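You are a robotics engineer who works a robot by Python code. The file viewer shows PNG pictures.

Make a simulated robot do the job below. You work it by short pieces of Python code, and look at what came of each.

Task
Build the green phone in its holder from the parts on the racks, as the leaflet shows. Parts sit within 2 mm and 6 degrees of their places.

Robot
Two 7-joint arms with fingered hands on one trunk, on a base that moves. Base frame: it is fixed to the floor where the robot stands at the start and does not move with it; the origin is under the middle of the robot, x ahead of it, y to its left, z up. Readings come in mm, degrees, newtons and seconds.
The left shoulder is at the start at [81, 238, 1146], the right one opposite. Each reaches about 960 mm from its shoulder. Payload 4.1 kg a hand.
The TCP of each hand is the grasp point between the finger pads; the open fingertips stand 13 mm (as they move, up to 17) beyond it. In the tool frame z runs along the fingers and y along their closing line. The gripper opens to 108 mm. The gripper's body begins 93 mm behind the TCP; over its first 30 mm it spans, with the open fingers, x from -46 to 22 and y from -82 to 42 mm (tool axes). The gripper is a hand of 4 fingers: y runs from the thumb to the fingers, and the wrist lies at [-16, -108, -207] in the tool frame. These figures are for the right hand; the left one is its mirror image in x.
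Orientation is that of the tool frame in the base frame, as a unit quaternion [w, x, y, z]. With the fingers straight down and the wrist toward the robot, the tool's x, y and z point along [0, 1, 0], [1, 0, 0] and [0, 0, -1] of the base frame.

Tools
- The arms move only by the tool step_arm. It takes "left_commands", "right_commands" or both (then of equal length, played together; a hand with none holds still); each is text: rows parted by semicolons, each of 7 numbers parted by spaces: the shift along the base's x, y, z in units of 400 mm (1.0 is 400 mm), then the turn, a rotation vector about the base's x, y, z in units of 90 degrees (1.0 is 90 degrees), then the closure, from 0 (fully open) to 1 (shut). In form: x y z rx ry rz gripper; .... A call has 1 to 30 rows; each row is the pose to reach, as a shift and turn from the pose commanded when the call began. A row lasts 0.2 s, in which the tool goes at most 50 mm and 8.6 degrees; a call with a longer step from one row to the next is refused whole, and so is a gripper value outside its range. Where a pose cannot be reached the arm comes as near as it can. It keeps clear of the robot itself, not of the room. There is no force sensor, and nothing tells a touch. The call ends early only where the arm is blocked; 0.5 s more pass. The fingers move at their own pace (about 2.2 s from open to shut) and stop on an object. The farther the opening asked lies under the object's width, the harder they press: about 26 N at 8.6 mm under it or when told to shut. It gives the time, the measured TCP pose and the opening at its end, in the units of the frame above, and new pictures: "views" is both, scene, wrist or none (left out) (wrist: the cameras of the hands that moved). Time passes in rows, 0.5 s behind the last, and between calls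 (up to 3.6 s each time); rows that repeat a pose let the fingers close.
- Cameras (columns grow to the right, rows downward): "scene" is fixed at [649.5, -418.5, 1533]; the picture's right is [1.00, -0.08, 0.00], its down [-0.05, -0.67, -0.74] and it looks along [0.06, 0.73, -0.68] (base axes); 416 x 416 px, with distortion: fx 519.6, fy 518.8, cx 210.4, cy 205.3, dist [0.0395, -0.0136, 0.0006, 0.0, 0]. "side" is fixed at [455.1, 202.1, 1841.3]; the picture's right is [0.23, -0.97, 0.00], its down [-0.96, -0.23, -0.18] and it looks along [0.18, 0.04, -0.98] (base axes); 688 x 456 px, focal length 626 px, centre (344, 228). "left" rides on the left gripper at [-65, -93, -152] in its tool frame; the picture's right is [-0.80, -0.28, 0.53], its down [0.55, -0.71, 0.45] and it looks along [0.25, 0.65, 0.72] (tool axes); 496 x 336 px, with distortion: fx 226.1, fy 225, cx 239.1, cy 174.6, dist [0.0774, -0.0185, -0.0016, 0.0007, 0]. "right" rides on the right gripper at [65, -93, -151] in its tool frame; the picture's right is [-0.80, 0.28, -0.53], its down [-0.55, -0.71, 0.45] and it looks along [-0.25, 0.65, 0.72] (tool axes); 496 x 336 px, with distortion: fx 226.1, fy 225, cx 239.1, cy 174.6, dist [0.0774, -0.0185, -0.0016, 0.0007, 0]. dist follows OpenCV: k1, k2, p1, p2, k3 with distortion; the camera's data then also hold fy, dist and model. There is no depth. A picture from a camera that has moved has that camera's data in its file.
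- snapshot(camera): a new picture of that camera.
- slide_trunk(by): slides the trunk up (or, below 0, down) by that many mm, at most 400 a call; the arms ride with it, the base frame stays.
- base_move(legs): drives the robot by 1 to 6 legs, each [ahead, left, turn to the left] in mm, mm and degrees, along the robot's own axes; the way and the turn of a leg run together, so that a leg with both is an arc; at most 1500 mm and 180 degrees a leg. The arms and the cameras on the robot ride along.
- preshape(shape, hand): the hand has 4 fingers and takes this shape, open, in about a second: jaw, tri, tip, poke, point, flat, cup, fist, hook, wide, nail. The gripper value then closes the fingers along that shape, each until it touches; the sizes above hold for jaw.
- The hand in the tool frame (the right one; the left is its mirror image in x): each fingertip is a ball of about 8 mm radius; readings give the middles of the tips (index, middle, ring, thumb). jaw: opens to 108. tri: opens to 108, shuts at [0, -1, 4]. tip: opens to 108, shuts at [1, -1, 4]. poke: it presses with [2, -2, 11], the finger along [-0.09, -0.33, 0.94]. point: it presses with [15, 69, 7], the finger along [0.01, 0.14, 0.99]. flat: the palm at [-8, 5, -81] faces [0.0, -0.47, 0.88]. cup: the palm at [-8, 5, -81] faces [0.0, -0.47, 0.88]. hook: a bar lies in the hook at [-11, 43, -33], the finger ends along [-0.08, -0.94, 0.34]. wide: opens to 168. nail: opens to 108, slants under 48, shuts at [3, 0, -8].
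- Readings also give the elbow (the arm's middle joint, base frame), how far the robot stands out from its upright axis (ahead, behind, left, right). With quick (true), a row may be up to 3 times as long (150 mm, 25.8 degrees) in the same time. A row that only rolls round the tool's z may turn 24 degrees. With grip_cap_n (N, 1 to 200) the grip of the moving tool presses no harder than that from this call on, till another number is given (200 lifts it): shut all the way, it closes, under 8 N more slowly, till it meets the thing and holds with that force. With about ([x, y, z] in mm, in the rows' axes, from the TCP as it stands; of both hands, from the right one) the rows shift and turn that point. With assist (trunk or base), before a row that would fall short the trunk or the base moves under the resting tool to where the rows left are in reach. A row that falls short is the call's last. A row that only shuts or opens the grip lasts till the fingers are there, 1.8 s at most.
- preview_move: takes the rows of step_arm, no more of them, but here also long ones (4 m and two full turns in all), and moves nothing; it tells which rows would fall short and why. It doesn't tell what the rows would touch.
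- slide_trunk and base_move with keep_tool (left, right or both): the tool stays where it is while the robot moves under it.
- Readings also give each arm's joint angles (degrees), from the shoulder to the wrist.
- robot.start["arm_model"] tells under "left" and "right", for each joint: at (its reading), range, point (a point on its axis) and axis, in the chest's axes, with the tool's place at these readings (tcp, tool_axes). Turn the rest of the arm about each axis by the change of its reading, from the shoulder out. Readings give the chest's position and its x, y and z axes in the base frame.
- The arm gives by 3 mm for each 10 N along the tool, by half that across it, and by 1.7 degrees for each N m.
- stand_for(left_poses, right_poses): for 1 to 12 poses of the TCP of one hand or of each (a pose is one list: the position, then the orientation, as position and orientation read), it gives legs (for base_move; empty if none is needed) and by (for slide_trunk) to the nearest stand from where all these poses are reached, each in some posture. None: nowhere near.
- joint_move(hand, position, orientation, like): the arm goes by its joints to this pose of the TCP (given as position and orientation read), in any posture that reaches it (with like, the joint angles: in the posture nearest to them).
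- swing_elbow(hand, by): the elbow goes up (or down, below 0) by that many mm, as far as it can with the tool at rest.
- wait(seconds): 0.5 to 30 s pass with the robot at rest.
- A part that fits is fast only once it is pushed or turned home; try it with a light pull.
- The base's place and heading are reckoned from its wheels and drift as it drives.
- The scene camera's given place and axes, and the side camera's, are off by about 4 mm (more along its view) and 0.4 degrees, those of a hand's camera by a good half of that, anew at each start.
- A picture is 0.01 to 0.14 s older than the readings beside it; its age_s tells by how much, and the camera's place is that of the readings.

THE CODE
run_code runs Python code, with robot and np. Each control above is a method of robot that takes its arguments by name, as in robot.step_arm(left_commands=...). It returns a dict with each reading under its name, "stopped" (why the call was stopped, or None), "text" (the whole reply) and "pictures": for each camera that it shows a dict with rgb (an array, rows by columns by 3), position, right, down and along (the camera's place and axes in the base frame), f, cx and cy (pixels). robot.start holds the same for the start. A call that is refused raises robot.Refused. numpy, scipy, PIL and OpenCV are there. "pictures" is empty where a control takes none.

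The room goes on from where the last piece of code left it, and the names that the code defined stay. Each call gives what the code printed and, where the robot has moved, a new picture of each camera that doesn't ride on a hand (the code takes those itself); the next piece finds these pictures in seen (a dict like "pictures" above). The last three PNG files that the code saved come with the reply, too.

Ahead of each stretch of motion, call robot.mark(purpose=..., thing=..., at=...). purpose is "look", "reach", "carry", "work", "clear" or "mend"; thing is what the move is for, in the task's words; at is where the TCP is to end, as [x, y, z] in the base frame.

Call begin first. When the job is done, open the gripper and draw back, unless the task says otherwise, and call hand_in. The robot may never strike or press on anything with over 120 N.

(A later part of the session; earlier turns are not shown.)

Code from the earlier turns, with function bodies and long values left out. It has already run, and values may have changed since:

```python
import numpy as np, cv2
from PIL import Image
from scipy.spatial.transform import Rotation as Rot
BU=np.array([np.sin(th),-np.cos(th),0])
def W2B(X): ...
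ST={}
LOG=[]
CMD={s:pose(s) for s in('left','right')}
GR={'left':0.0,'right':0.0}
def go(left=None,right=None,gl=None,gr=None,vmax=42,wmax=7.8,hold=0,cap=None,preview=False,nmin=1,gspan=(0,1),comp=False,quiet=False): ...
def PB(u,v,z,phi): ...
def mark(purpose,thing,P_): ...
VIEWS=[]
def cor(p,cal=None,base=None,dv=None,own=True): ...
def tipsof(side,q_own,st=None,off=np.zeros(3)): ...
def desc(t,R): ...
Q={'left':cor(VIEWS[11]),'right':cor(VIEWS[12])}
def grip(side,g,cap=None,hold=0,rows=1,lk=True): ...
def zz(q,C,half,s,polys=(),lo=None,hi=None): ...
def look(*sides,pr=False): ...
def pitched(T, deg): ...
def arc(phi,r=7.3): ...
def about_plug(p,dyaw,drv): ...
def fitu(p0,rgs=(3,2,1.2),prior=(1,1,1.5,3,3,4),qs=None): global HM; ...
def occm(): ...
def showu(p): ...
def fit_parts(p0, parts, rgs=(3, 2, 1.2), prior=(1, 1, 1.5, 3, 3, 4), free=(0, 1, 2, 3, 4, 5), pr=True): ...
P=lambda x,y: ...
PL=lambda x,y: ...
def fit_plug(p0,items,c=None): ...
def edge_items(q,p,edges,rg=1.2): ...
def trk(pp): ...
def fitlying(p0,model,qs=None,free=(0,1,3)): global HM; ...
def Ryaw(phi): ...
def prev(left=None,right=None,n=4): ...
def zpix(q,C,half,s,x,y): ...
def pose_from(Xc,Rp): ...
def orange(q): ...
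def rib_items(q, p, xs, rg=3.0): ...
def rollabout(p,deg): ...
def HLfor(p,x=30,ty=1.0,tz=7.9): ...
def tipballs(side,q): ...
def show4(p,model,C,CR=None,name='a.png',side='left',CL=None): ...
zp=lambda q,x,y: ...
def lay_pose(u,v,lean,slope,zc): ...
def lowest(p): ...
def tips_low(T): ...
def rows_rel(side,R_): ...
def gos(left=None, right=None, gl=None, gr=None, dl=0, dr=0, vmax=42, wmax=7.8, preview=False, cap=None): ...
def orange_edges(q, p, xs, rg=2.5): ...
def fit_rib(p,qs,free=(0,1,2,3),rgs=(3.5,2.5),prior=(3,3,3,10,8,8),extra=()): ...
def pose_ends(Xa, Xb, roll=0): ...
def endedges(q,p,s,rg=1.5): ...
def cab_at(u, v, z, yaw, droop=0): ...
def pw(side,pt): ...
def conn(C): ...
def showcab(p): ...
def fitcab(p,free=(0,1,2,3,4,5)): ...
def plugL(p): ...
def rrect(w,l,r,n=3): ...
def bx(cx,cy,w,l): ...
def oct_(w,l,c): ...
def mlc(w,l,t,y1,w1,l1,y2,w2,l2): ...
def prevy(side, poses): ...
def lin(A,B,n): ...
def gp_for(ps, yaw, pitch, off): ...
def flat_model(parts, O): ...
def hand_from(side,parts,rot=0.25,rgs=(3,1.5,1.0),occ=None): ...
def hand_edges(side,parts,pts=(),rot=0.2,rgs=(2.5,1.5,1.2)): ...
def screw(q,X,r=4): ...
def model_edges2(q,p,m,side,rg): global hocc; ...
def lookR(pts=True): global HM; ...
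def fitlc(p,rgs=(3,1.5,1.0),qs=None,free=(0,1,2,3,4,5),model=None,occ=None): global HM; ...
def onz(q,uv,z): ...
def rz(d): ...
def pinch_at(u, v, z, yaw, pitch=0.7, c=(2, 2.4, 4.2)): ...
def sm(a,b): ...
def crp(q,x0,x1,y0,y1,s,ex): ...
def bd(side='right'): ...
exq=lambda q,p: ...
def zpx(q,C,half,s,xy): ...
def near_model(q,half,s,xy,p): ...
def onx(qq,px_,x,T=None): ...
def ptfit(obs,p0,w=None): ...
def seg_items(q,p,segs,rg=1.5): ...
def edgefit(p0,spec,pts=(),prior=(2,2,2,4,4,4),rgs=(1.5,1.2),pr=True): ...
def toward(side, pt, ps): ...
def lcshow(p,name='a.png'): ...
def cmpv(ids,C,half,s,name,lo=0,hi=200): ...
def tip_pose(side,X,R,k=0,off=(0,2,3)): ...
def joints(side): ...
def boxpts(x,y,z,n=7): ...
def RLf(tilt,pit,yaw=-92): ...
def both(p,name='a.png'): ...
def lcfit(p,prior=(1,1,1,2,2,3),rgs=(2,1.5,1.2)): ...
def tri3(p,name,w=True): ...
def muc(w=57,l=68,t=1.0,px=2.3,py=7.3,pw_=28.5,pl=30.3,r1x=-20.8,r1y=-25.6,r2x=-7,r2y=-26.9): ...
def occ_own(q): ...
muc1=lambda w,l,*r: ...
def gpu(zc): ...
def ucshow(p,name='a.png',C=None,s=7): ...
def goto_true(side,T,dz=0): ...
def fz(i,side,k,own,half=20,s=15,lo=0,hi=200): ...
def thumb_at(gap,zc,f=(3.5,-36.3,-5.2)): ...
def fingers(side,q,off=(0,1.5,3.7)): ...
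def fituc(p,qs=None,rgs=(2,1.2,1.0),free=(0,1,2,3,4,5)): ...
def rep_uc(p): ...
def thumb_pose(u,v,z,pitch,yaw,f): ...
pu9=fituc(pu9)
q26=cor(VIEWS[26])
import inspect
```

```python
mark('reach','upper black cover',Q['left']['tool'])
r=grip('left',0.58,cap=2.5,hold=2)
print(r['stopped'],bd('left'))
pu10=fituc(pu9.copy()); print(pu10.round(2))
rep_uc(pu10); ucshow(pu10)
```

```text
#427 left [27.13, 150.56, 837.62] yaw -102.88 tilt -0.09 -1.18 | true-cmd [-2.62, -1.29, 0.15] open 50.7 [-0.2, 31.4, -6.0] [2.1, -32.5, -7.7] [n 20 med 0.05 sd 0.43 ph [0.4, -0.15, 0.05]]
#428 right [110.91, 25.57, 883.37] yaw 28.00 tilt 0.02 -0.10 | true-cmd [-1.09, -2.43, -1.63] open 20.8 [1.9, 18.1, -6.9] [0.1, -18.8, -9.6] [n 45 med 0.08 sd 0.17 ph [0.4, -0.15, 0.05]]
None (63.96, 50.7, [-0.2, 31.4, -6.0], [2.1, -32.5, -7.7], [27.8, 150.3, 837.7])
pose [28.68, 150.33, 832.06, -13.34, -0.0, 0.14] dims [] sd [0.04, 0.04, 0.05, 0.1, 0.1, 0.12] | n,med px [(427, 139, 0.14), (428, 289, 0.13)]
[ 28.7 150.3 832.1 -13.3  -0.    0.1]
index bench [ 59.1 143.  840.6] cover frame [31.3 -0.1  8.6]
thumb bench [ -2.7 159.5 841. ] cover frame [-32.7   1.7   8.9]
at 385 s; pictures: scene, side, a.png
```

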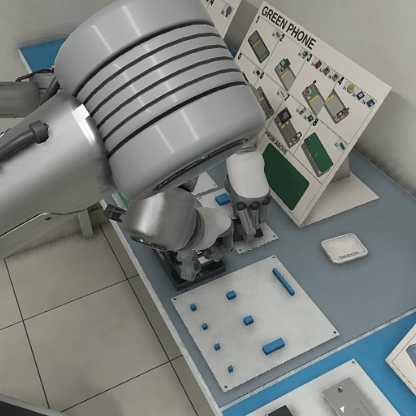

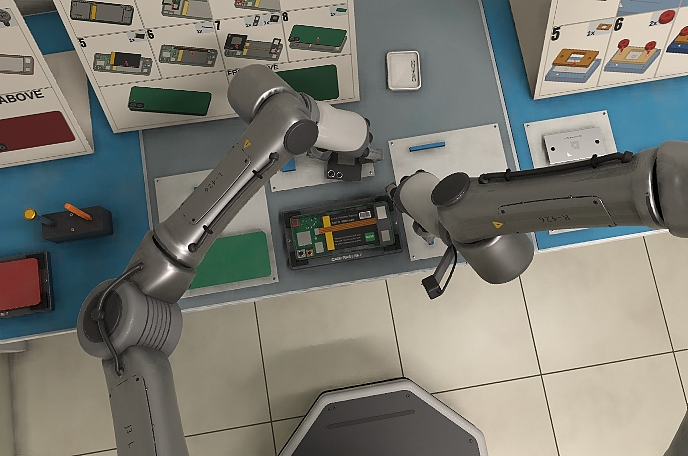

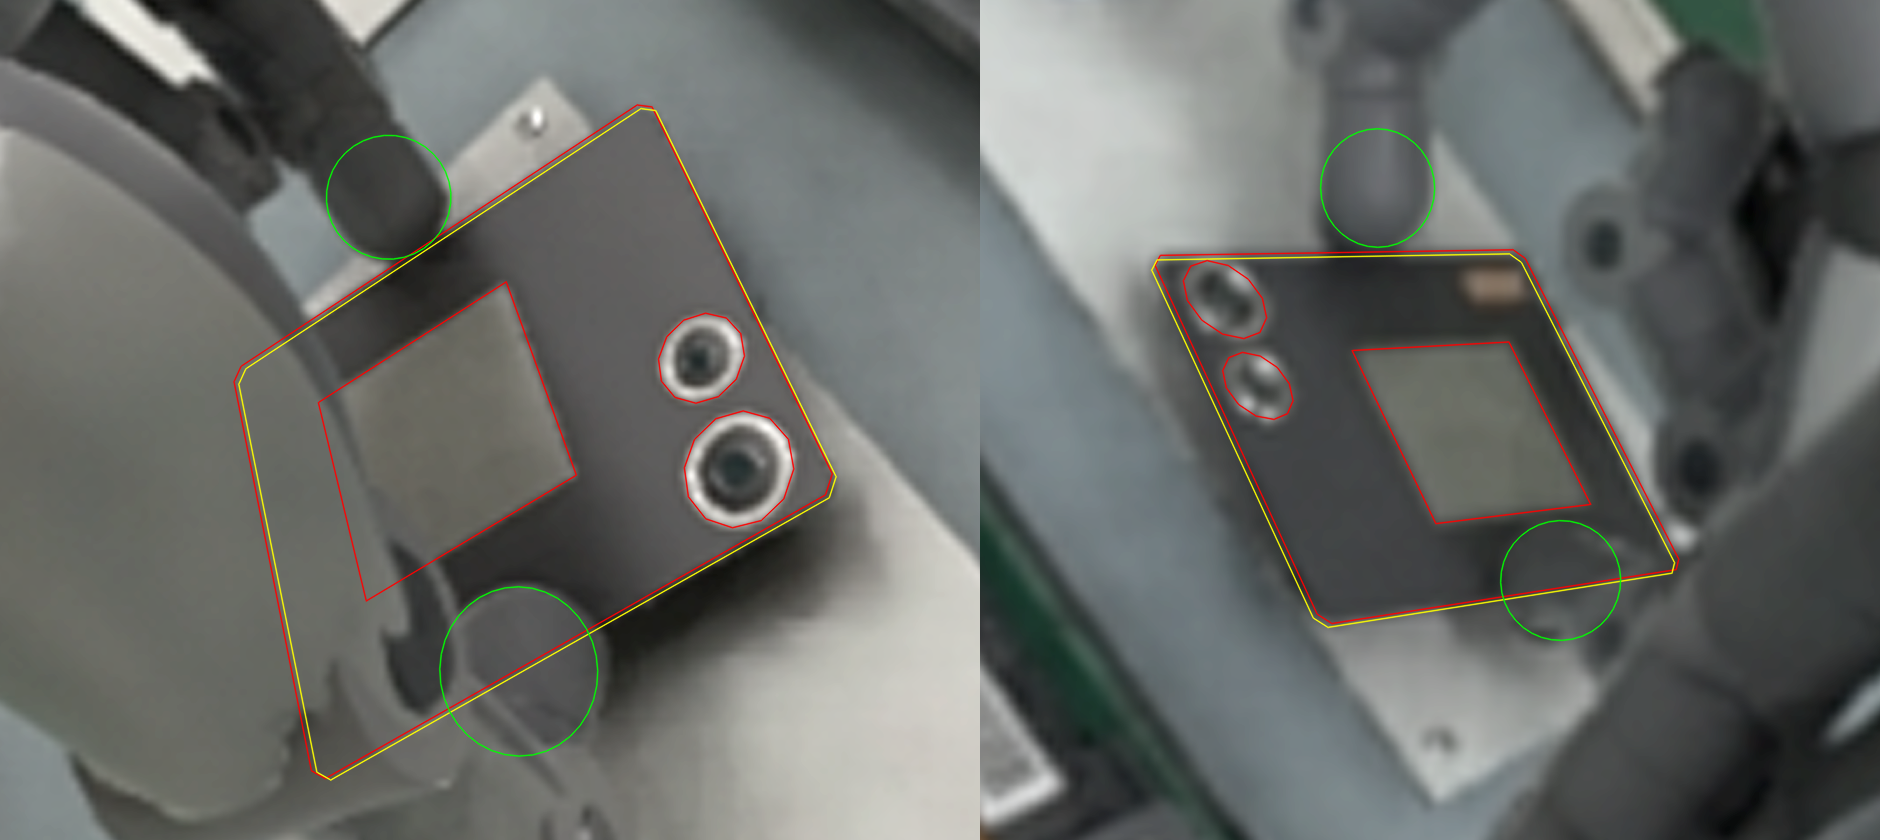

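```python
mark('carry','upper black cover',PB(-45.8,31.7,848,-90))
g=GR['left']
r=rows_rel('left',[(0,0,z,g) for z in (0.3,0.7,1.2,1.8,2.4,3.0,3.5,3.8,4.0)])
print(r['stopped'],bd('left'))
look('left','right')
p0=pu10.copy(); p0[2]+=Q['left']['tool'][0][2]-837.62
c=[fituc(x.copy()) for x in (p0,pu10)]
pu11=c[0]
rep_uc(pu11); ucshow(pu11)
```

```text
None (62.59, 50.4, [0.4, 31.0, -5.9], [2.6, -31.5, -8.4], [26.5, 149.3, 840.2])
#429 left [25.61, 151.12, 842.53] yaw -102.85 tilt 0.06 -1.17 | true-cmd [-4.13, -0.73, 1.05] open 50.4 [0.4, 31.0, -5.9] [2.6, -31.5, -8.4] [n 21 med 0.04 sd 0.33 ph [0.4, -0.15, 0.05]]
#430 right [110.86, 25.58, 883.4] yaw 28.00 tilt 0.02 -0.12 | true-cmd [-1.14, -2.42, -1.6] open 20.8 [1.9, 18.1, -6.9] [0.1, -18.8, -9.6] [n 43 med 0.07 sd 0.16 ph [0.4, -0.15, 0.05]]
pose [30.91, 148.63, 835.65, -14.66, 0.45, -1.95] dims [] sd [0.07, 0.08, 0.14, 0.17, 0.24, 0.21] | n,med px [(429, 84, 0.27), (430, 198, 0.12)]
pose [29.1, 150.21, 832.05, -13.82, -0.17, -0.08] dims [] sd [0.04, 0.04, 0.05, 0.1, 0.1, 0.11] | n,med px [(429, 152, 0.13), (430, 281, 0.12)]
index bench [ 57.3 144.3 845.4] cover frame [27.   2.6  8.8]
thumb bench [ -3.1 160.3 846.6] cover frame [-35.6   2.9  12.1]
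at 387 s; pictures: scene, side, a.png
```

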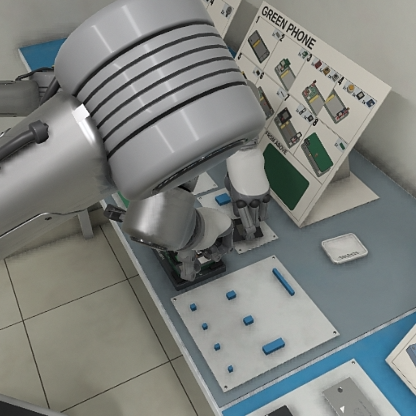

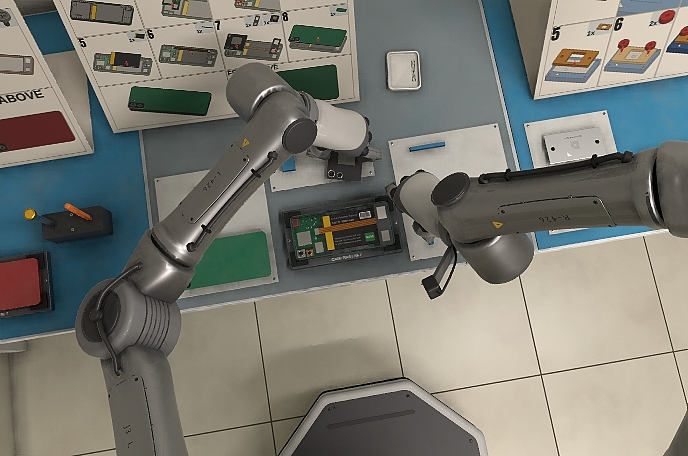

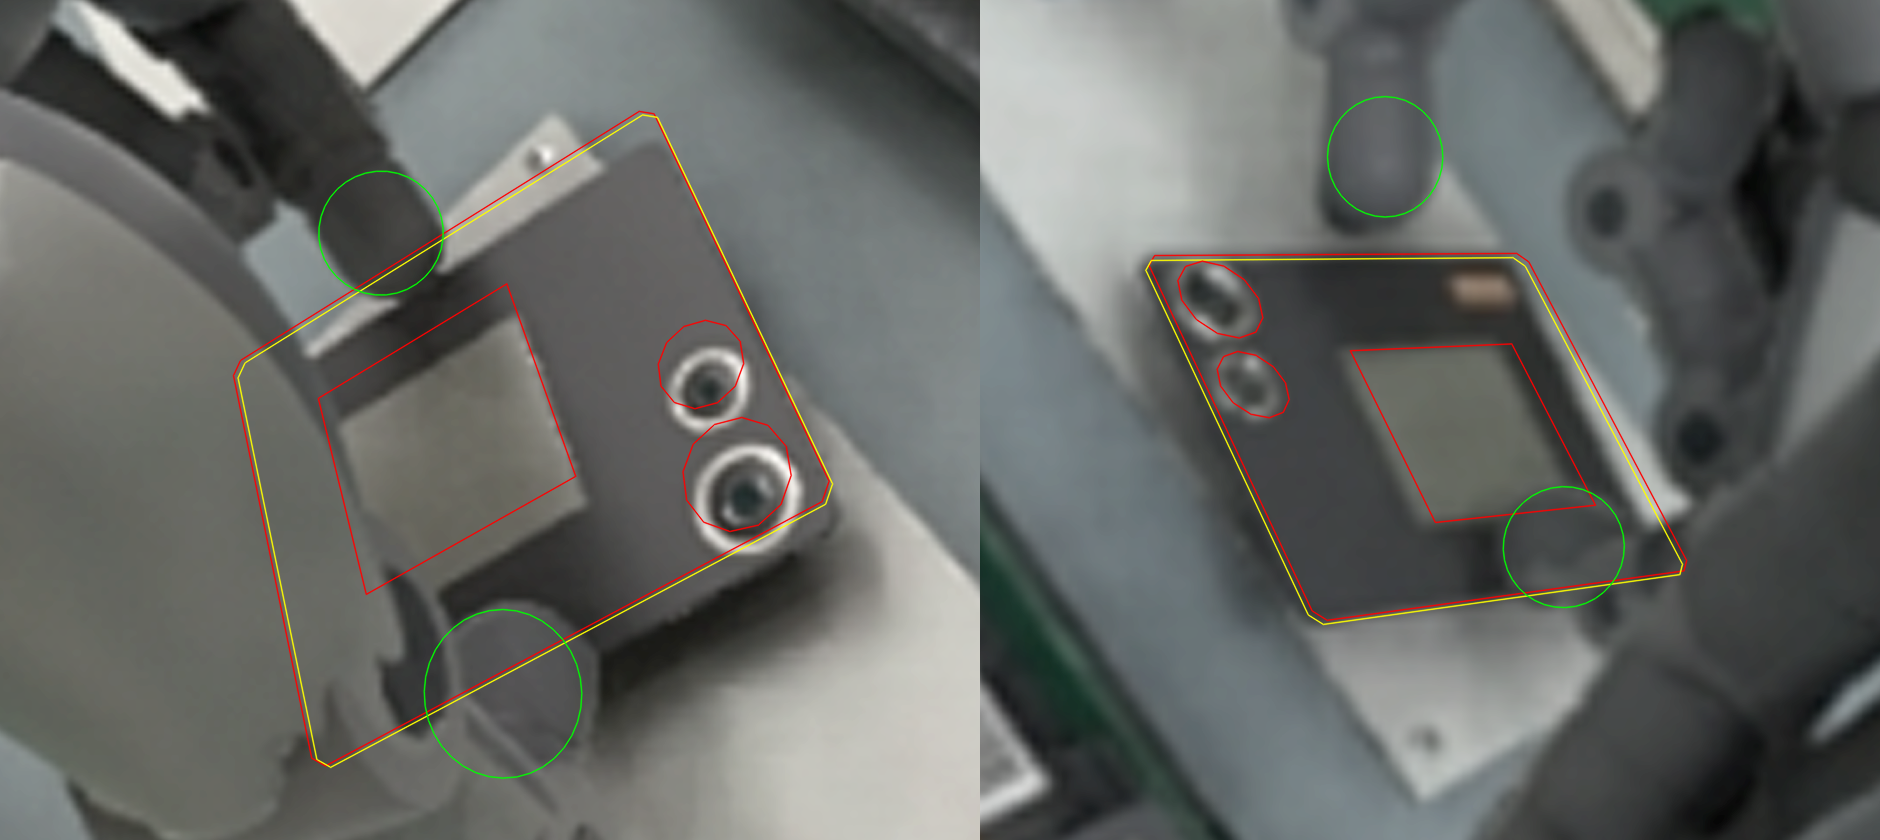

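```python
last=None
for i,p in enumerate(VIEWS):
    if p['cam']!='left': continue
    s=p['st']; f=np.array(s['left_fingertips']); d=np.linalg.norm(f[0]-f[3])
    key=(round(s['left_opening']),)
    if key!=last: print(i,p['t'],s['left_opening'],round(d,1),round(d-s['left_opening'],1),f[0].tolist(),f[3].tolist(),f[1].tolist())
    last=key
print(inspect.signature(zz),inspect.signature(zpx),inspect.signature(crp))
```

```text
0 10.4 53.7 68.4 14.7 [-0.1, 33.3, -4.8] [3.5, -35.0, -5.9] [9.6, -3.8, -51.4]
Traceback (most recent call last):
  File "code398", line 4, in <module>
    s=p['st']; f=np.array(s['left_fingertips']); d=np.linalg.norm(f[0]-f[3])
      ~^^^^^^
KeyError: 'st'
at 387 s; pictures: none, as the robot has not moved
```

```python
last=None
for i,p in enumerate(VIEWS):
    if p['cam']!='left' or 'st' not in p: continue
    s=p['st']; f=np.array(s['left_fingertips']); d=np.linalg.norm(f[0]-f[3])
    key=(round(s['left_opening']),)
    if key!=last: print(i,p['t'],s['left_opening'],round(d,1),round(d-s['left_opening'],1),f[0].tolist(),f[3].tolist(),f[1].tolist())
    last=key
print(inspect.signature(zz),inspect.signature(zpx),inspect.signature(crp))
print([(l[0]['clock'],l[0]['left_opening'],round(l[2]['left'],2)) for l in LOG[-25:]])
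```

```text
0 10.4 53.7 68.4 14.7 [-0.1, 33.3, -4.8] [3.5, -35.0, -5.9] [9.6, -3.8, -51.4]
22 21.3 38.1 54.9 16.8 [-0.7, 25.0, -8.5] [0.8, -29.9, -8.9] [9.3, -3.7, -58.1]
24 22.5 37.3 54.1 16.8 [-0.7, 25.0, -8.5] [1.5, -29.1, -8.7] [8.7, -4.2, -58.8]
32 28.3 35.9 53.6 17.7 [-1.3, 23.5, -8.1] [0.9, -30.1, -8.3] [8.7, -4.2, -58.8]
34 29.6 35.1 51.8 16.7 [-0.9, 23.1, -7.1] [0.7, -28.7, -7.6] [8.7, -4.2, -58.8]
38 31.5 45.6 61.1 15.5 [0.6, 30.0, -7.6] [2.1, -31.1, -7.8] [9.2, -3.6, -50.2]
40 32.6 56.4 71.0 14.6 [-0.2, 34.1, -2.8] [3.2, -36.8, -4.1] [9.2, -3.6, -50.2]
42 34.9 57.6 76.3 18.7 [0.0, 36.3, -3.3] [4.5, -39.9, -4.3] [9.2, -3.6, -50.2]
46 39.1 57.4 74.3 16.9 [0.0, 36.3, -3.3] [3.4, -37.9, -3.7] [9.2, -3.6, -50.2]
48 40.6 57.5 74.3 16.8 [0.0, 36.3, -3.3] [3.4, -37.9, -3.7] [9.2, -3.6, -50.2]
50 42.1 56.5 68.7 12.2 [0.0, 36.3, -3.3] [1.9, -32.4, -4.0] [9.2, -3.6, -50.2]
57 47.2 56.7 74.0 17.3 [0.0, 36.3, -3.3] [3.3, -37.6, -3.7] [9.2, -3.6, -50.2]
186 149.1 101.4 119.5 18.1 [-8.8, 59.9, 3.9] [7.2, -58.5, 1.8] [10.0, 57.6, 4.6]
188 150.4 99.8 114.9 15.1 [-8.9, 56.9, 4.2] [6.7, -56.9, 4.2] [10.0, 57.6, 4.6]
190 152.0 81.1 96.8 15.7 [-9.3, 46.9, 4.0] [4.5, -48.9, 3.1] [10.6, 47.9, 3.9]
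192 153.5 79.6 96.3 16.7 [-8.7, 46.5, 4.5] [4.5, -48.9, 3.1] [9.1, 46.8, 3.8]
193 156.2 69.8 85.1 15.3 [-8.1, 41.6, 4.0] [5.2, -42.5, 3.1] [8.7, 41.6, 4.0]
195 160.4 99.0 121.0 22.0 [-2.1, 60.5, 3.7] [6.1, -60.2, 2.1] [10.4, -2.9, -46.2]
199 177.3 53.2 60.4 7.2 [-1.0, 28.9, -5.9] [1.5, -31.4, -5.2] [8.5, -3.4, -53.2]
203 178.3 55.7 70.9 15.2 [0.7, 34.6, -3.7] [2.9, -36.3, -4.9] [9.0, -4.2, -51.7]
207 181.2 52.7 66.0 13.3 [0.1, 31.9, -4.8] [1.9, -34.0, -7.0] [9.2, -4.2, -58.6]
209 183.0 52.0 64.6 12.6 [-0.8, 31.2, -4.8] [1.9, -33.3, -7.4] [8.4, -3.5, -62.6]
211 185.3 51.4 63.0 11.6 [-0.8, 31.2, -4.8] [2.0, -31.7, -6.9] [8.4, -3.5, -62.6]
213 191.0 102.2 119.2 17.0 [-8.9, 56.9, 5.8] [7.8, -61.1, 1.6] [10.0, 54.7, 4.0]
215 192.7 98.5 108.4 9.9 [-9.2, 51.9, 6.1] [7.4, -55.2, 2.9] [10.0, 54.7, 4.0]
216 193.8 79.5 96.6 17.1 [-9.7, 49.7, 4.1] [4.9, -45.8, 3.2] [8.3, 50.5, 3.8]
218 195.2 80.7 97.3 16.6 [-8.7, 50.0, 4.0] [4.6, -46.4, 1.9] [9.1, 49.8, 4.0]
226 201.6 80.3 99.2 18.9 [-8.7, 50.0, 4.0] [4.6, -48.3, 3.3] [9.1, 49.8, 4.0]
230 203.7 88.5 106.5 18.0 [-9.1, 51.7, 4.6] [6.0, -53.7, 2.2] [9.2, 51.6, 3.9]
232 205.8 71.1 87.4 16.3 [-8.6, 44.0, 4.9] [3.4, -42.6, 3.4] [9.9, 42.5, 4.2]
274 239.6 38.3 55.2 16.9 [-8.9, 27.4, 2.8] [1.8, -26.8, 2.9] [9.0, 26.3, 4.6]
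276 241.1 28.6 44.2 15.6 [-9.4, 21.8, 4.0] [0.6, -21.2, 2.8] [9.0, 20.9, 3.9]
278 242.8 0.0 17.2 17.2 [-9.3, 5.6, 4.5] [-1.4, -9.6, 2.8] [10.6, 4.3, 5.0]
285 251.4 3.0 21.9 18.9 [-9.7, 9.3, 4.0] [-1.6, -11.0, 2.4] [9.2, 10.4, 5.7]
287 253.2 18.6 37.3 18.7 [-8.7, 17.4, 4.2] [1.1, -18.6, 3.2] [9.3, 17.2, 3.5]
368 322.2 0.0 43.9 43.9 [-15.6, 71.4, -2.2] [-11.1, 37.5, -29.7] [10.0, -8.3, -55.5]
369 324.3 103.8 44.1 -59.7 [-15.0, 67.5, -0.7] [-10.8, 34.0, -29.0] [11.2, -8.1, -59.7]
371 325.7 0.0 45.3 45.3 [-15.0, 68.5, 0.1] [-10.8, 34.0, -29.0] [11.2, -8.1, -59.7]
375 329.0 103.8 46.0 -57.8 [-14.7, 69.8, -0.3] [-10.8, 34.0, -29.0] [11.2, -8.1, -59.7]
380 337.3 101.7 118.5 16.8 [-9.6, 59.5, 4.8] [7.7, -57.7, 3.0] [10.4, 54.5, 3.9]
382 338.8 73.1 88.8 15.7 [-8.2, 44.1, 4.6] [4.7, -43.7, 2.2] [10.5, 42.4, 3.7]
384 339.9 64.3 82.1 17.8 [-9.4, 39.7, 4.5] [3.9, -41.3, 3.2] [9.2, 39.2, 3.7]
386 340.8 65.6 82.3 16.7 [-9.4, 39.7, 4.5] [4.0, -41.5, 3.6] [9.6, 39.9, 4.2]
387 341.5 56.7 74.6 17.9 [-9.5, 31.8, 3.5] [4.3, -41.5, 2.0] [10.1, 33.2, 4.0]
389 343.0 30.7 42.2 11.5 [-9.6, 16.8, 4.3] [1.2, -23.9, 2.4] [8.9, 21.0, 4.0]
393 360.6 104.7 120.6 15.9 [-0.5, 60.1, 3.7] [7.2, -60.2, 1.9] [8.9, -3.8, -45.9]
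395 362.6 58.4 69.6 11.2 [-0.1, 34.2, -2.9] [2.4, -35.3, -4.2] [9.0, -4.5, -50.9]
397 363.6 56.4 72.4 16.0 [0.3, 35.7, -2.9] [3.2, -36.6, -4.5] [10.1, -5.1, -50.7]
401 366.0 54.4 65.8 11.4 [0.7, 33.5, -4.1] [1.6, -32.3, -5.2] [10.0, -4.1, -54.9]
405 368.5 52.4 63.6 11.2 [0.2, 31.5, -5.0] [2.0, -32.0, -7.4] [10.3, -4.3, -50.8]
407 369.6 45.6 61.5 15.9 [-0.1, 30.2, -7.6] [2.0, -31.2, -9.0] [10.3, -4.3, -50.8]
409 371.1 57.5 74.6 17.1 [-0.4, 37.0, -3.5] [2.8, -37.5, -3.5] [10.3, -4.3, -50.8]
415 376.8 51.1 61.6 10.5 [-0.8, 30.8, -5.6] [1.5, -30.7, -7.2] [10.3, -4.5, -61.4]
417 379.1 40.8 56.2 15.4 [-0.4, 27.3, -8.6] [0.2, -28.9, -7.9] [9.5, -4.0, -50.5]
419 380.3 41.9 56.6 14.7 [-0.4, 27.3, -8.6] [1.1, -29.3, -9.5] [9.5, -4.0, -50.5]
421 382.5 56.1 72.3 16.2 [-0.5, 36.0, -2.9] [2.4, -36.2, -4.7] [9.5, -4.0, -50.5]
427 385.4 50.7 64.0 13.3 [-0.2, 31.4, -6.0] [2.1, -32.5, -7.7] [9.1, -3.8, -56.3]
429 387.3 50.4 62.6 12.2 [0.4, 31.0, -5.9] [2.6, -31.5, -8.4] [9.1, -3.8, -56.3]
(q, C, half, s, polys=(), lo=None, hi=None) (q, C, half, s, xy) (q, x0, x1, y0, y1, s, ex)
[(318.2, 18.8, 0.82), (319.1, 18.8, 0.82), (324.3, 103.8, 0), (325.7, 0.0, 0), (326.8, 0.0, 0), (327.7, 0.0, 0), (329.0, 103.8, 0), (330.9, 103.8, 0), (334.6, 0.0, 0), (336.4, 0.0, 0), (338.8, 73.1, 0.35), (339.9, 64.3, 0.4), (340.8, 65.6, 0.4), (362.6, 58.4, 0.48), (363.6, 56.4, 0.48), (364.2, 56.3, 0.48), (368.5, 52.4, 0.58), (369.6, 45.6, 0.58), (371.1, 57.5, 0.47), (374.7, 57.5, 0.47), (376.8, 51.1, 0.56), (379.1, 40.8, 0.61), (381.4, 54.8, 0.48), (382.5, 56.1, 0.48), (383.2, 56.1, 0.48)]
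at 387 s; pictures: none, as the robot has not moved
```

```python
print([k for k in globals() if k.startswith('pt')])
for k in [k for k in globals() if k.startswith('pt')]:
    v=globals()[k]
    try:
        if isinstance(v,tuple) and len(v)==2 and np.shape(v[1])==(3,3): print(k,np.round(v[0],1),Rot.from_matrix(v[1]).as_euler('xyz',degrees=True).round(1))
    except Exception as e: pass
for i in range(380,430):
    p=VIEWS[i]
    if p['cam']!='left' or 'st' not in p: continue
    q=cor(p)
    if 'tool' not in q: 
        print(i,'no tool',list(q.keys())); continue
    t,R=q['tool']; f=np.array(p['st']['left_fingertips'])+[0,1.5,3.7]
    print(i,p['t'],desc(t,R),'op',p['st']['left_opening'],'idx',W2B(t+R@f[0]).round(1),'mid',W2B(t+R@f[1]).round(1),'thb',W2B(t+R@f[3]).round(1))
```

```text
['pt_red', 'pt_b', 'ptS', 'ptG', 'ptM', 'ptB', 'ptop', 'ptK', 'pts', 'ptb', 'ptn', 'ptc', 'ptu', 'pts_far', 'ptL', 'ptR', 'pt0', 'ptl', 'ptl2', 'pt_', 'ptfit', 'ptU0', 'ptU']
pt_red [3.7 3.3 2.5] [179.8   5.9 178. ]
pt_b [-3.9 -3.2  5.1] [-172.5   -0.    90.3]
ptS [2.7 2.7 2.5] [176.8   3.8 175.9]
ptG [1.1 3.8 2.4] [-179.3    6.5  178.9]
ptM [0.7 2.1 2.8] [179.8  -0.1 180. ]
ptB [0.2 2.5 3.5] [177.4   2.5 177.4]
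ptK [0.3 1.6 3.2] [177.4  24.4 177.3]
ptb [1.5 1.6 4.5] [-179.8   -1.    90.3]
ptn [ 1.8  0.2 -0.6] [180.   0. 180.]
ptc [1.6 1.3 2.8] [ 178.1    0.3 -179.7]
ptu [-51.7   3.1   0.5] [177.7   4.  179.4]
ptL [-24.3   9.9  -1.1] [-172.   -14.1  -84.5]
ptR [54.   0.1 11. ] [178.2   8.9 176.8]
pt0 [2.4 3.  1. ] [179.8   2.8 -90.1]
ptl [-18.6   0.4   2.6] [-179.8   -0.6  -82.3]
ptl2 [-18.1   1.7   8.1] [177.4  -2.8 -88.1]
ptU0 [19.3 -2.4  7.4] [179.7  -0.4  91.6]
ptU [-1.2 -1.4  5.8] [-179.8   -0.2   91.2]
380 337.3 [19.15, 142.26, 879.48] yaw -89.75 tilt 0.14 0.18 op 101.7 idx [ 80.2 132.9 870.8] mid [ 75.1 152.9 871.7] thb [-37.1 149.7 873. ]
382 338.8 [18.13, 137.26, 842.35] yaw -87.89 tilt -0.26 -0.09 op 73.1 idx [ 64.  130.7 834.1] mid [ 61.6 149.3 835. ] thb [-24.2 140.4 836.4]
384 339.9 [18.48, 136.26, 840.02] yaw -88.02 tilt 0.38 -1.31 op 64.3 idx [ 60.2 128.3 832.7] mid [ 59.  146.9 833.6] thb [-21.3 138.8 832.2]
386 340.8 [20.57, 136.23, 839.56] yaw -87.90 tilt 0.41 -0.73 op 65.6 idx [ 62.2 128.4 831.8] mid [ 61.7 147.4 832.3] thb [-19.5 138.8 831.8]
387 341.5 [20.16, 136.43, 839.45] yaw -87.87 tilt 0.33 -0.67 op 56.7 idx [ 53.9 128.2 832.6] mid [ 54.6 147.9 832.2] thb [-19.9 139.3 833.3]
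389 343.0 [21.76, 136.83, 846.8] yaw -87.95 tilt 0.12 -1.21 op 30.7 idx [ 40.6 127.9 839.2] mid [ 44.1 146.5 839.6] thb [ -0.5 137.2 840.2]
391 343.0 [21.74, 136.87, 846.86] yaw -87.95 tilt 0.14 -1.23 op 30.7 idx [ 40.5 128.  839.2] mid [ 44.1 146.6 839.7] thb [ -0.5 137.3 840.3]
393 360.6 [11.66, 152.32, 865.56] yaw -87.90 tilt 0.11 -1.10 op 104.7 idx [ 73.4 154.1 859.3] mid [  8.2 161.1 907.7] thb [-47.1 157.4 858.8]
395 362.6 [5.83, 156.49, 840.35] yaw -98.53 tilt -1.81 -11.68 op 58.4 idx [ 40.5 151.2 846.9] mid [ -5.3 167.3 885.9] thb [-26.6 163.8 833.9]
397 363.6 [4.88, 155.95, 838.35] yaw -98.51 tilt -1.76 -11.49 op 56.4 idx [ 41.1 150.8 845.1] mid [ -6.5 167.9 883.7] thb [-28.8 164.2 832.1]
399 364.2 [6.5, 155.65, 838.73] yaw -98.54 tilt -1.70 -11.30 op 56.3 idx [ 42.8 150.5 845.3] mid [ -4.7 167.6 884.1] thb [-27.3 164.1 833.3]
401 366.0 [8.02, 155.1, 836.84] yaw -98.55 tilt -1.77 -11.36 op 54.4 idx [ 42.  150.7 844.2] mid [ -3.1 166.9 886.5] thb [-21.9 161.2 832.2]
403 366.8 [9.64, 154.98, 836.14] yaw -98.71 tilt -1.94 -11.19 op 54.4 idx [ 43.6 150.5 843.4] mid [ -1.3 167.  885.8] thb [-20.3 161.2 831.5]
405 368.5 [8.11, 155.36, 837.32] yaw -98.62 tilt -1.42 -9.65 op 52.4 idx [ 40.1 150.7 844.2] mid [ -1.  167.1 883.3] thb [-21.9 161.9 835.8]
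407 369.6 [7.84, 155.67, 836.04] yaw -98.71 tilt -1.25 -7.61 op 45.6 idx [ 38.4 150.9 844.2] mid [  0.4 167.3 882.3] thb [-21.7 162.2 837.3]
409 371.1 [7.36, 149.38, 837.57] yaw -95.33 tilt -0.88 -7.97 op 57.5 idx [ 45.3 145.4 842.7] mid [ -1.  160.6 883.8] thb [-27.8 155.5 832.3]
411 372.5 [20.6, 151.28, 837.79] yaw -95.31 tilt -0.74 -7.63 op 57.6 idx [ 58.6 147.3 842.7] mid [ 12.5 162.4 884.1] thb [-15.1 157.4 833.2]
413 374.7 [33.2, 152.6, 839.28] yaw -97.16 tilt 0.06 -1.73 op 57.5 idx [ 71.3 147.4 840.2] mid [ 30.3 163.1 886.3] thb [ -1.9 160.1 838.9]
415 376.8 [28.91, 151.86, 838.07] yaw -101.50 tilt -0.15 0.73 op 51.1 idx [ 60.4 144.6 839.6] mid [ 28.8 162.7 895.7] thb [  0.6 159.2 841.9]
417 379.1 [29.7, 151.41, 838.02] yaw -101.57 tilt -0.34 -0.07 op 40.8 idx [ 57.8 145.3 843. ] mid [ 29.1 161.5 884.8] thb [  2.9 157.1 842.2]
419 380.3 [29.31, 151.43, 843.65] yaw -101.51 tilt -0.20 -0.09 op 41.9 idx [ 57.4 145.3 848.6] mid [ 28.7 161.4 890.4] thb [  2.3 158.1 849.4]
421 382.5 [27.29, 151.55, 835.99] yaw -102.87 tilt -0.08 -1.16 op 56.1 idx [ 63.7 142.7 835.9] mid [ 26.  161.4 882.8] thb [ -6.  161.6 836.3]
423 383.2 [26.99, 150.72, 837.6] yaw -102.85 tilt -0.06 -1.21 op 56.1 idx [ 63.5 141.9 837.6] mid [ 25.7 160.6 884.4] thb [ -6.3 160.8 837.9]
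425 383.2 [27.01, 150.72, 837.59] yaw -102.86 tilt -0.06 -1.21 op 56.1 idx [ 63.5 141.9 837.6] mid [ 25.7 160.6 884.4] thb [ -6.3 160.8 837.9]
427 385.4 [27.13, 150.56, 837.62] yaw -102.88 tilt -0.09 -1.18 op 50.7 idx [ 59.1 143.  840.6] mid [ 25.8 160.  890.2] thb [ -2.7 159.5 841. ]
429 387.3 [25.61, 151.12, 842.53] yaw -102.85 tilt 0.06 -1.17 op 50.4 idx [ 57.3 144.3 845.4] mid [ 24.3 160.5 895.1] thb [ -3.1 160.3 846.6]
at 387 s; pictures: none, as the robot has not moved
```

```python
last=None
for i,p in enumerate(VIEWS):
    if p['cam']!='right' or 'st' not in p: continue
    s=p['st']; f=np.array(s['right_fingertips']); d=np.linalg.norm(f[0]-f[3])
    key=(round(s['right_opening']),)
    if key!=last: print(i,p['t'],s['right_opening'],round(d,1),round(d-s['right_opening'],1),f[0].tolist(),f[3].tolist(),f[1][2])
    last=key
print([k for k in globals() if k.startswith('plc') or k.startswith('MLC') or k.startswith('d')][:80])
```

```text
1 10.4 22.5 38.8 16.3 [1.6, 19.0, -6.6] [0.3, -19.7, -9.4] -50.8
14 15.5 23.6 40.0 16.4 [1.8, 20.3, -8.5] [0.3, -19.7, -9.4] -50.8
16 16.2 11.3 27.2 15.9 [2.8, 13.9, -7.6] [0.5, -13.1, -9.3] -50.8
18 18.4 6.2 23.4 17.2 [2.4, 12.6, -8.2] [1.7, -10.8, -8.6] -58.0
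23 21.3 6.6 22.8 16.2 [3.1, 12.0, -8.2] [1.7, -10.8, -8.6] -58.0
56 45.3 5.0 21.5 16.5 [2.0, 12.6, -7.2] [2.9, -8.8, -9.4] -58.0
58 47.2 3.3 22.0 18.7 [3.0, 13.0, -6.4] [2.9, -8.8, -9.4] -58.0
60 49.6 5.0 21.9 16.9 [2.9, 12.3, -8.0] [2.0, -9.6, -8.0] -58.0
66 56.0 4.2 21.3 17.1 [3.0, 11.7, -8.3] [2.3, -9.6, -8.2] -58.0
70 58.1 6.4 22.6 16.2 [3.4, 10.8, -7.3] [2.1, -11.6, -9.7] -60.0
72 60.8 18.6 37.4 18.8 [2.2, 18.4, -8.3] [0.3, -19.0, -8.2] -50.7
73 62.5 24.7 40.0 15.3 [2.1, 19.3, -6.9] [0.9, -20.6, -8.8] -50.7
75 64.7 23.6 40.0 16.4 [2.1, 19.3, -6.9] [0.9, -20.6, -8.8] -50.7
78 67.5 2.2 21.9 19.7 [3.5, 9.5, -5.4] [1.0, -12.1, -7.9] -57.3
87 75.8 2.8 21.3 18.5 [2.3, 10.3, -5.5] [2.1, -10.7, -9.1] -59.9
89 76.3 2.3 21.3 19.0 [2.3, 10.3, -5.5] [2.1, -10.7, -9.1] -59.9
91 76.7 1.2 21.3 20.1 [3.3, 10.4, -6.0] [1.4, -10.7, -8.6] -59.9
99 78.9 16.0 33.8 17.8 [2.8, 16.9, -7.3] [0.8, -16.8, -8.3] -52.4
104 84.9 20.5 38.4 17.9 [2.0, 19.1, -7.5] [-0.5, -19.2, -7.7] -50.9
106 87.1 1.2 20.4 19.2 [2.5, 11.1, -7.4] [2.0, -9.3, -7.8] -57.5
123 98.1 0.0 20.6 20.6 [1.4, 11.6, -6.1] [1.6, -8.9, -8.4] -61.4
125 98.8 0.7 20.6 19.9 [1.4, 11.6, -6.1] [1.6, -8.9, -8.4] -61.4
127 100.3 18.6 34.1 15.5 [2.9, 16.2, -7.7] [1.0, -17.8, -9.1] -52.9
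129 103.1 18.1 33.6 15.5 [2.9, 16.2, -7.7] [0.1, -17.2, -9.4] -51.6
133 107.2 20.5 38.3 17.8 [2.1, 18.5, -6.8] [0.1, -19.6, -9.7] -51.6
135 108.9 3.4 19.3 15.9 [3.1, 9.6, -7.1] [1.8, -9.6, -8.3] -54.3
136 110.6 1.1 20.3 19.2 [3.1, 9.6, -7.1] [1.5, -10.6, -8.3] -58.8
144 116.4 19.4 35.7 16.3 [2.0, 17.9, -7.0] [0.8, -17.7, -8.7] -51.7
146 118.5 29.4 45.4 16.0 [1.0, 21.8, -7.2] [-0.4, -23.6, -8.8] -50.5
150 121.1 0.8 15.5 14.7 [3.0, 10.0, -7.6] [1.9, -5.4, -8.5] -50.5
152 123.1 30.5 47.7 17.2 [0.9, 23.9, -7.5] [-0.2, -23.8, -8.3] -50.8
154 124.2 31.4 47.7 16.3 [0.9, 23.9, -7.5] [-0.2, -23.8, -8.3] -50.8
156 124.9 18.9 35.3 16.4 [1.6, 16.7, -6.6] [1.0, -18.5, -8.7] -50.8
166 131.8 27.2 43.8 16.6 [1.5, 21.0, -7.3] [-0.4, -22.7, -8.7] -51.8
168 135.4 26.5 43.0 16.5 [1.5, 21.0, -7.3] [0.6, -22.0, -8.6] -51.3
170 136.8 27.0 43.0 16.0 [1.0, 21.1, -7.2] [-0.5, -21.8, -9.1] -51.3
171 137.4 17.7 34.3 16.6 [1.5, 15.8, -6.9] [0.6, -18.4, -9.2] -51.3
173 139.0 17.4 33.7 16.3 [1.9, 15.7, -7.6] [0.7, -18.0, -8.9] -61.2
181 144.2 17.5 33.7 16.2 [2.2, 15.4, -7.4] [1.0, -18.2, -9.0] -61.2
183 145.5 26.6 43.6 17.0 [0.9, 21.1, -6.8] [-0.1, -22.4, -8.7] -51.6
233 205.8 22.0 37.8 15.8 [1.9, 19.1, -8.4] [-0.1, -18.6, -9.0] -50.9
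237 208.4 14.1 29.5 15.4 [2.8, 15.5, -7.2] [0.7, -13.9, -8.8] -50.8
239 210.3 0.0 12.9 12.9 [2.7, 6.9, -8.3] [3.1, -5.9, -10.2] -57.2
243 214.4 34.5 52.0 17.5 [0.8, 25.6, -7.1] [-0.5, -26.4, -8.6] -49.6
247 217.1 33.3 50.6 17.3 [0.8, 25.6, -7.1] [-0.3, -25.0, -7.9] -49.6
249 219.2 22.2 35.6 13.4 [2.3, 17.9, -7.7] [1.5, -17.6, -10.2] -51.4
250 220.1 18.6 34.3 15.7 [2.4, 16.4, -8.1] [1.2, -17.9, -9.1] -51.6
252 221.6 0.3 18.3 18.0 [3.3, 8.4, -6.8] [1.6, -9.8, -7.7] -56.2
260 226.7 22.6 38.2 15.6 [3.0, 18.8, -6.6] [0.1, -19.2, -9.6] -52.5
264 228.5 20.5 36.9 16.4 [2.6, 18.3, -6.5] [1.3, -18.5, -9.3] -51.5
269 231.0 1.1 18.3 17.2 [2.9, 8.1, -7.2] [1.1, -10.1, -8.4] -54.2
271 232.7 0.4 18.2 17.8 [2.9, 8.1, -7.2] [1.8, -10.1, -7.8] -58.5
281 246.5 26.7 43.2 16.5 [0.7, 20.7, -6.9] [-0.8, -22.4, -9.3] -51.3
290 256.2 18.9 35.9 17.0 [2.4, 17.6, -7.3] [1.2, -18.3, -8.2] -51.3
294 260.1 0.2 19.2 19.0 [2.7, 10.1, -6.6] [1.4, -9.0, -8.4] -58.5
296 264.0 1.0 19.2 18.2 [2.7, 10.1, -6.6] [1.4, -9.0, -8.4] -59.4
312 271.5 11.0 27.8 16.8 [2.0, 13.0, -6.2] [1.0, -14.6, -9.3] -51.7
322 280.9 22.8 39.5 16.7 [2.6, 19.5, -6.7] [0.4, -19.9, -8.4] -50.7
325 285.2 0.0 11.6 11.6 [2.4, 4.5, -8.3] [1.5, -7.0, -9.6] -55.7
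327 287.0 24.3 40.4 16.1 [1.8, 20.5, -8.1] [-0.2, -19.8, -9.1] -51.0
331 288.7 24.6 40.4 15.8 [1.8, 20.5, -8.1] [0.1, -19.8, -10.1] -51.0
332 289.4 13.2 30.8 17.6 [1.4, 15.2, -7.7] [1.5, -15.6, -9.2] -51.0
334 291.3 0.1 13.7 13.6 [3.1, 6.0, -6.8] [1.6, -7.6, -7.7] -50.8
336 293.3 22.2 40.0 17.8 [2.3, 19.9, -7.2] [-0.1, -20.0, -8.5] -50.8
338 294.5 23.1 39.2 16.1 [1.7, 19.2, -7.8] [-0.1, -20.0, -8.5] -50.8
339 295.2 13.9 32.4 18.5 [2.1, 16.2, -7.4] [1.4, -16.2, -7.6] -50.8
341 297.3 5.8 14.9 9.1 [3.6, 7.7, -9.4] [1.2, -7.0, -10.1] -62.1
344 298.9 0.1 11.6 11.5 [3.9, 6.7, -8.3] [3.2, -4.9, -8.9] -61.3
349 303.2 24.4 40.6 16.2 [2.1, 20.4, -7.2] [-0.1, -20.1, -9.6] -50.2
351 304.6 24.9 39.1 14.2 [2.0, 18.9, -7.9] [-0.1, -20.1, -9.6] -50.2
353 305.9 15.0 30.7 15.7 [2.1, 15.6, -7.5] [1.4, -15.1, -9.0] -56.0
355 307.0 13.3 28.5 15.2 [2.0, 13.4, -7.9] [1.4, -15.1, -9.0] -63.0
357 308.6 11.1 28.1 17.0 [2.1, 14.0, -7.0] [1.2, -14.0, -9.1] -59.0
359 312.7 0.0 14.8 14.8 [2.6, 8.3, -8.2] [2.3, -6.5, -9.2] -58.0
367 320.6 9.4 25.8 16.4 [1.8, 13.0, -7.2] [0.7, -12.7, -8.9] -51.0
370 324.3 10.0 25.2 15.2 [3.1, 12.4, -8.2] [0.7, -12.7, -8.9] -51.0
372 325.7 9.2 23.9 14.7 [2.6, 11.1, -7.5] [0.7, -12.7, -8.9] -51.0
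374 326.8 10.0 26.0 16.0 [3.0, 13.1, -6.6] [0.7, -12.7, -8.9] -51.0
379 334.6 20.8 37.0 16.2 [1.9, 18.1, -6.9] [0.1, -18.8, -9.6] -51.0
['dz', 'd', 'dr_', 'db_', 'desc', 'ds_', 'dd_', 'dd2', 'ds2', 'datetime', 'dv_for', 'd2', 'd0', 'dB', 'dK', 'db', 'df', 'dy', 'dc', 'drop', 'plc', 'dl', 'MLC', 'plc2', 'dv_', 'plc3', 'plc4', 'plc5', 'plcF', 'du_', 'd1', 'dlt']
at 387 s; pictures: none, as the robot has not moved
```

```python
look('left','right')
print(bd('left'), ST['left_fingertips'])
pu12=fituc(pu10.copy())
rep_uc(pu12)
tp=tipsof('left',Q['left'],off=np.array([0,1.5,3.7]))
a=zz(Q['right'],tp[3]+[0,0,-3],(16,20),22,[],lo=10,hi=150)
b=zz(Q['right'],tp[0]+[0,0,-3],(16,20),22,[],lo=10,hi=150)
Image.fromarray(np.hstack([a,b])).save('a.png')
a=zz(Q['left'],tp[3]+[0,0,-3],(24,24),18,[],lo=10,hi=150)
b=zz(Q['left'],tp[0]+[0,0,-3],(24,24),18,[],lo=10,hi=150)
Image.fromarray(np.hstack([a,b])).save('b.png')
```

```text
#431 left [25.61, 151.12, 842.53] yaw -102.85 tilt 0.06 -1.17 | true-cmd [-4.13, -0.73, 1.05] open 50.4 [0.4, 31.0, -5.9] [2.6, -31.5, -8.4] [n 21 med 0.04 sd 0.33 ph [0.4, -0.15, 0.05]]
#432 right [110.83, 25.57, 883.4] yaw 27.99 tilt 0.03 -0.13 | true-cmd [-1.17, -2.43, -1.6] open 20.8 [1.9, 18.1, -6.9] [0.1, -18.8, -9.6] [n 44 med 0.08 sd 0.16 ph [0.4, -0.15, 0.05]]
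(62.59, 50.4, [0.4, 31.0, -5.9], [2.6, -31.5, -8.4], [26.5, 149.3, 840.2]) [[0.4, 31.0, -5.9], [9.1, -3.8, -56.3], [26.3, -6.9, -64.1], [2.6, -31.5, -8.4]]
pose [29.11, 150.2, 832.07, -13.83, -0.17, -0.13] dims [] sd [0.04, 0.04, 0.05, 0.1, 0.1, 0.11] | n,med px [(431, 153, 0.13), (432, 282, 0.12)]
index bench [ 57.3 144.3 845.4] cover frame [28.9  1.  13.2]
thumb bench [ -3.1 160.3 846.7] cover frame [-33.7   2.1  14.7]
at 387 s; pictures: a.png, b.png
```

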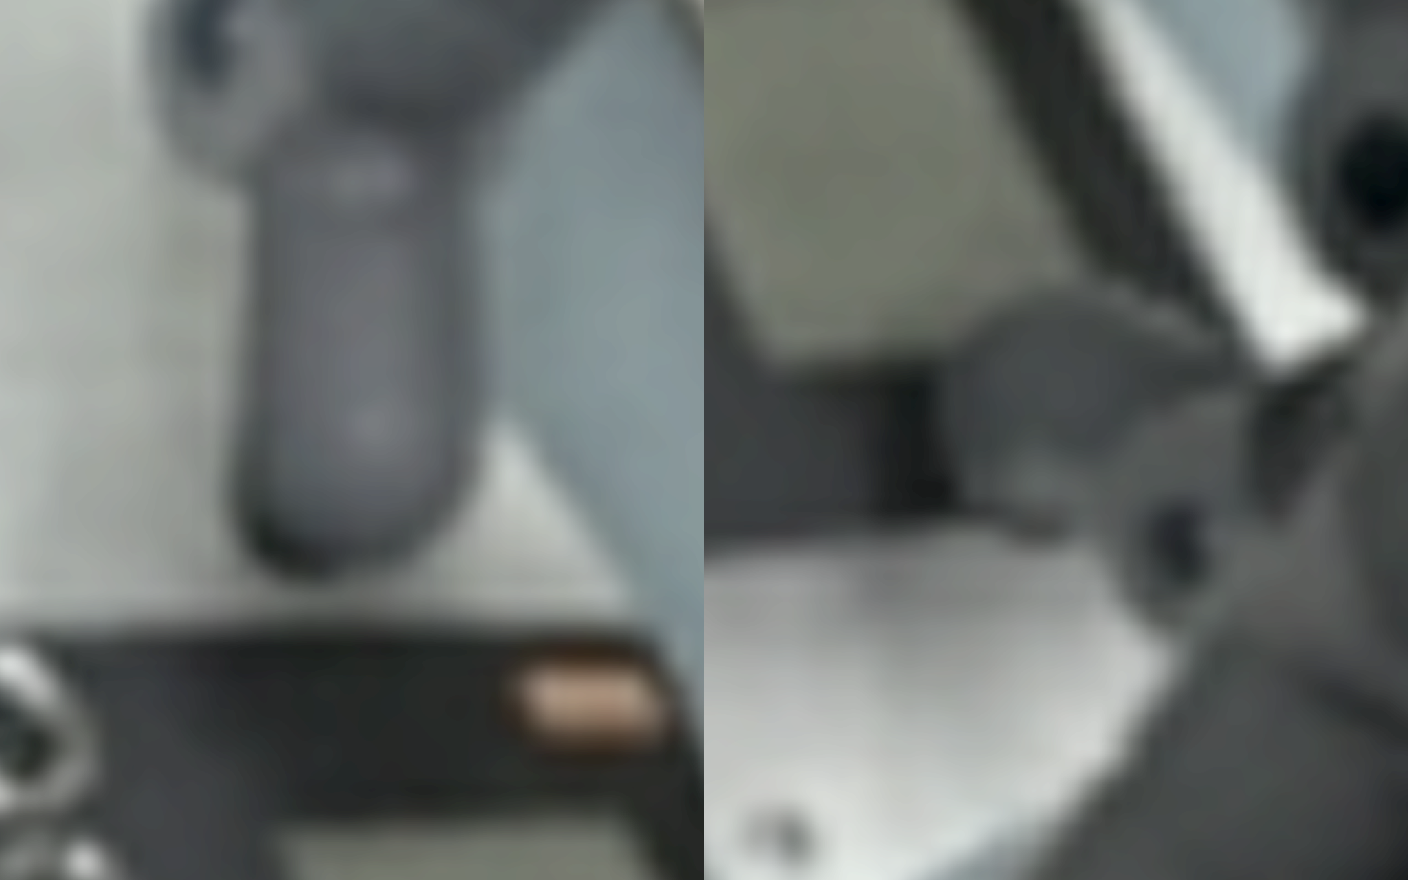

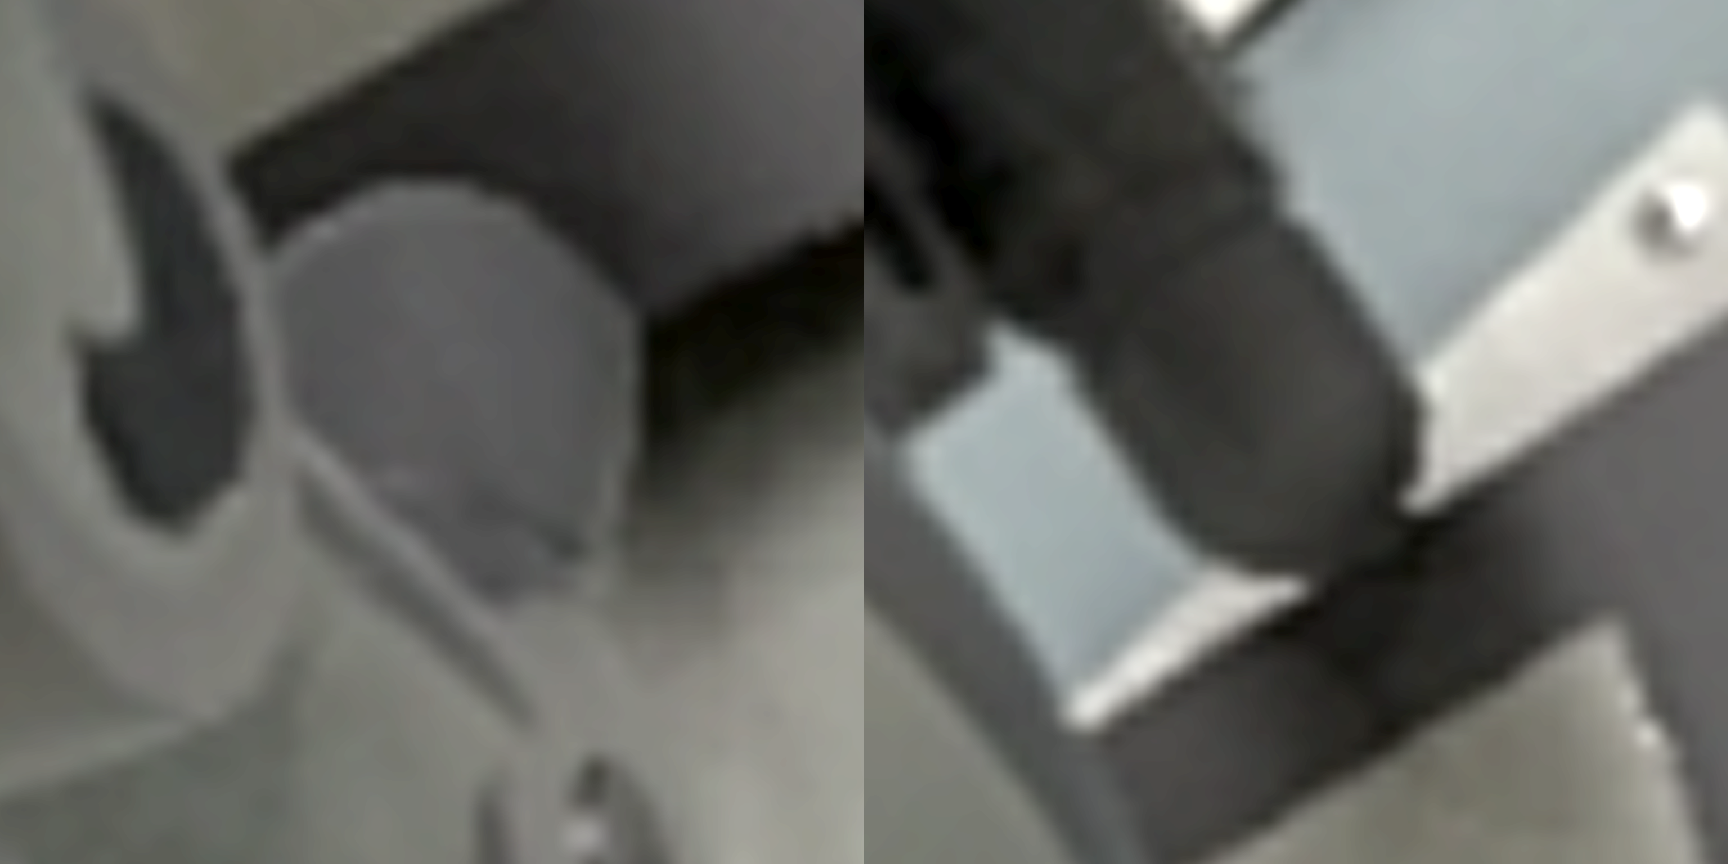

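```python
Tg=pitched(PB(27.9,150.35,837.5,-103.5),1.2)
print(desc(*Tg))
mark('mend','upper black cover',Tg)
c=goto_true('left',Tg)
c=(c[0]-1.0*BU,c[1])     # part of the sideways error comes back on the way down
up=(np.array([c[0][0],c[0][1],CMD['left'][0][2]]),c[1])
r=go(left=[up,c],gl=0.48,nmin=8,gspan=(0,0.3),cap=10)
look('left','right')
pu12=fituc(pu12.copy()); rep_uc(pu12); print(bd('left')); ucshow(pu12)
```

```text
[27.9, 150.35, 837.5] yaw -103.50 tilt -0.28 -1.17
8 rows; t 389.0
left B [25.61, 151.12, 842.53] yaw -102.85 tilt(u,v) 0.06 -1.17 | meas-cmd [-5.41, 0.05, 6.08] [0.15, -0.61, 0.58] open 55.6 tips [-0.2, 35.7, -2.7] [3.2, -36.1, -4.3] q [63.0, 25.0, -46.0, 77.0, 92.0, -78.0, -50.0]
#433 left [28.27, 150.03, 837.07] yaw -103.41 tilt -0.82 -1.26 | true-cmd [-2.76, -1.04, 0.62] open 55.6 [-0.2, 35.7, -2.7] [3.2, -36.1, -4.3] [n 19 med 0.03 sd 0.43 ph [0.4, -0.15, 0.05]]
#434 right [110.92, 25.56, 883.38] yaw 28.00 tilt 0.02 -0.10 | true-cmd [-1.08, -2.44, -1.62] open 20.8 [1.9, 18.1, -6.9] [0.1, -18.8, -9.6] [n 46 med 0.07 sd 0.16 ph [0.4, -0.15, 0.05]]
pose [29.19, 150.08, 832.13, -13.99, -0.05, 0.14] dims [] sd [0.04, 0.05, 0.05, 0.1, 0.1, 0.11] | n,med px [(433, 129, 0.14), (434, 296, 0.13)]
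index bench [ 64.4 141.2 837. ] cover frame [36.3 -0.1  4.9]
thumb bench [ -4.6 161.2 836.8] cover frame [-35.5   2.6   4.6]
(71.9, 55.6, [-0.2, 35.7, -2.7], [3.2, -36.1, -4.3], [28.6, 150.0, 835.8])
at 389 s; pictures: scene, side, a.png
```

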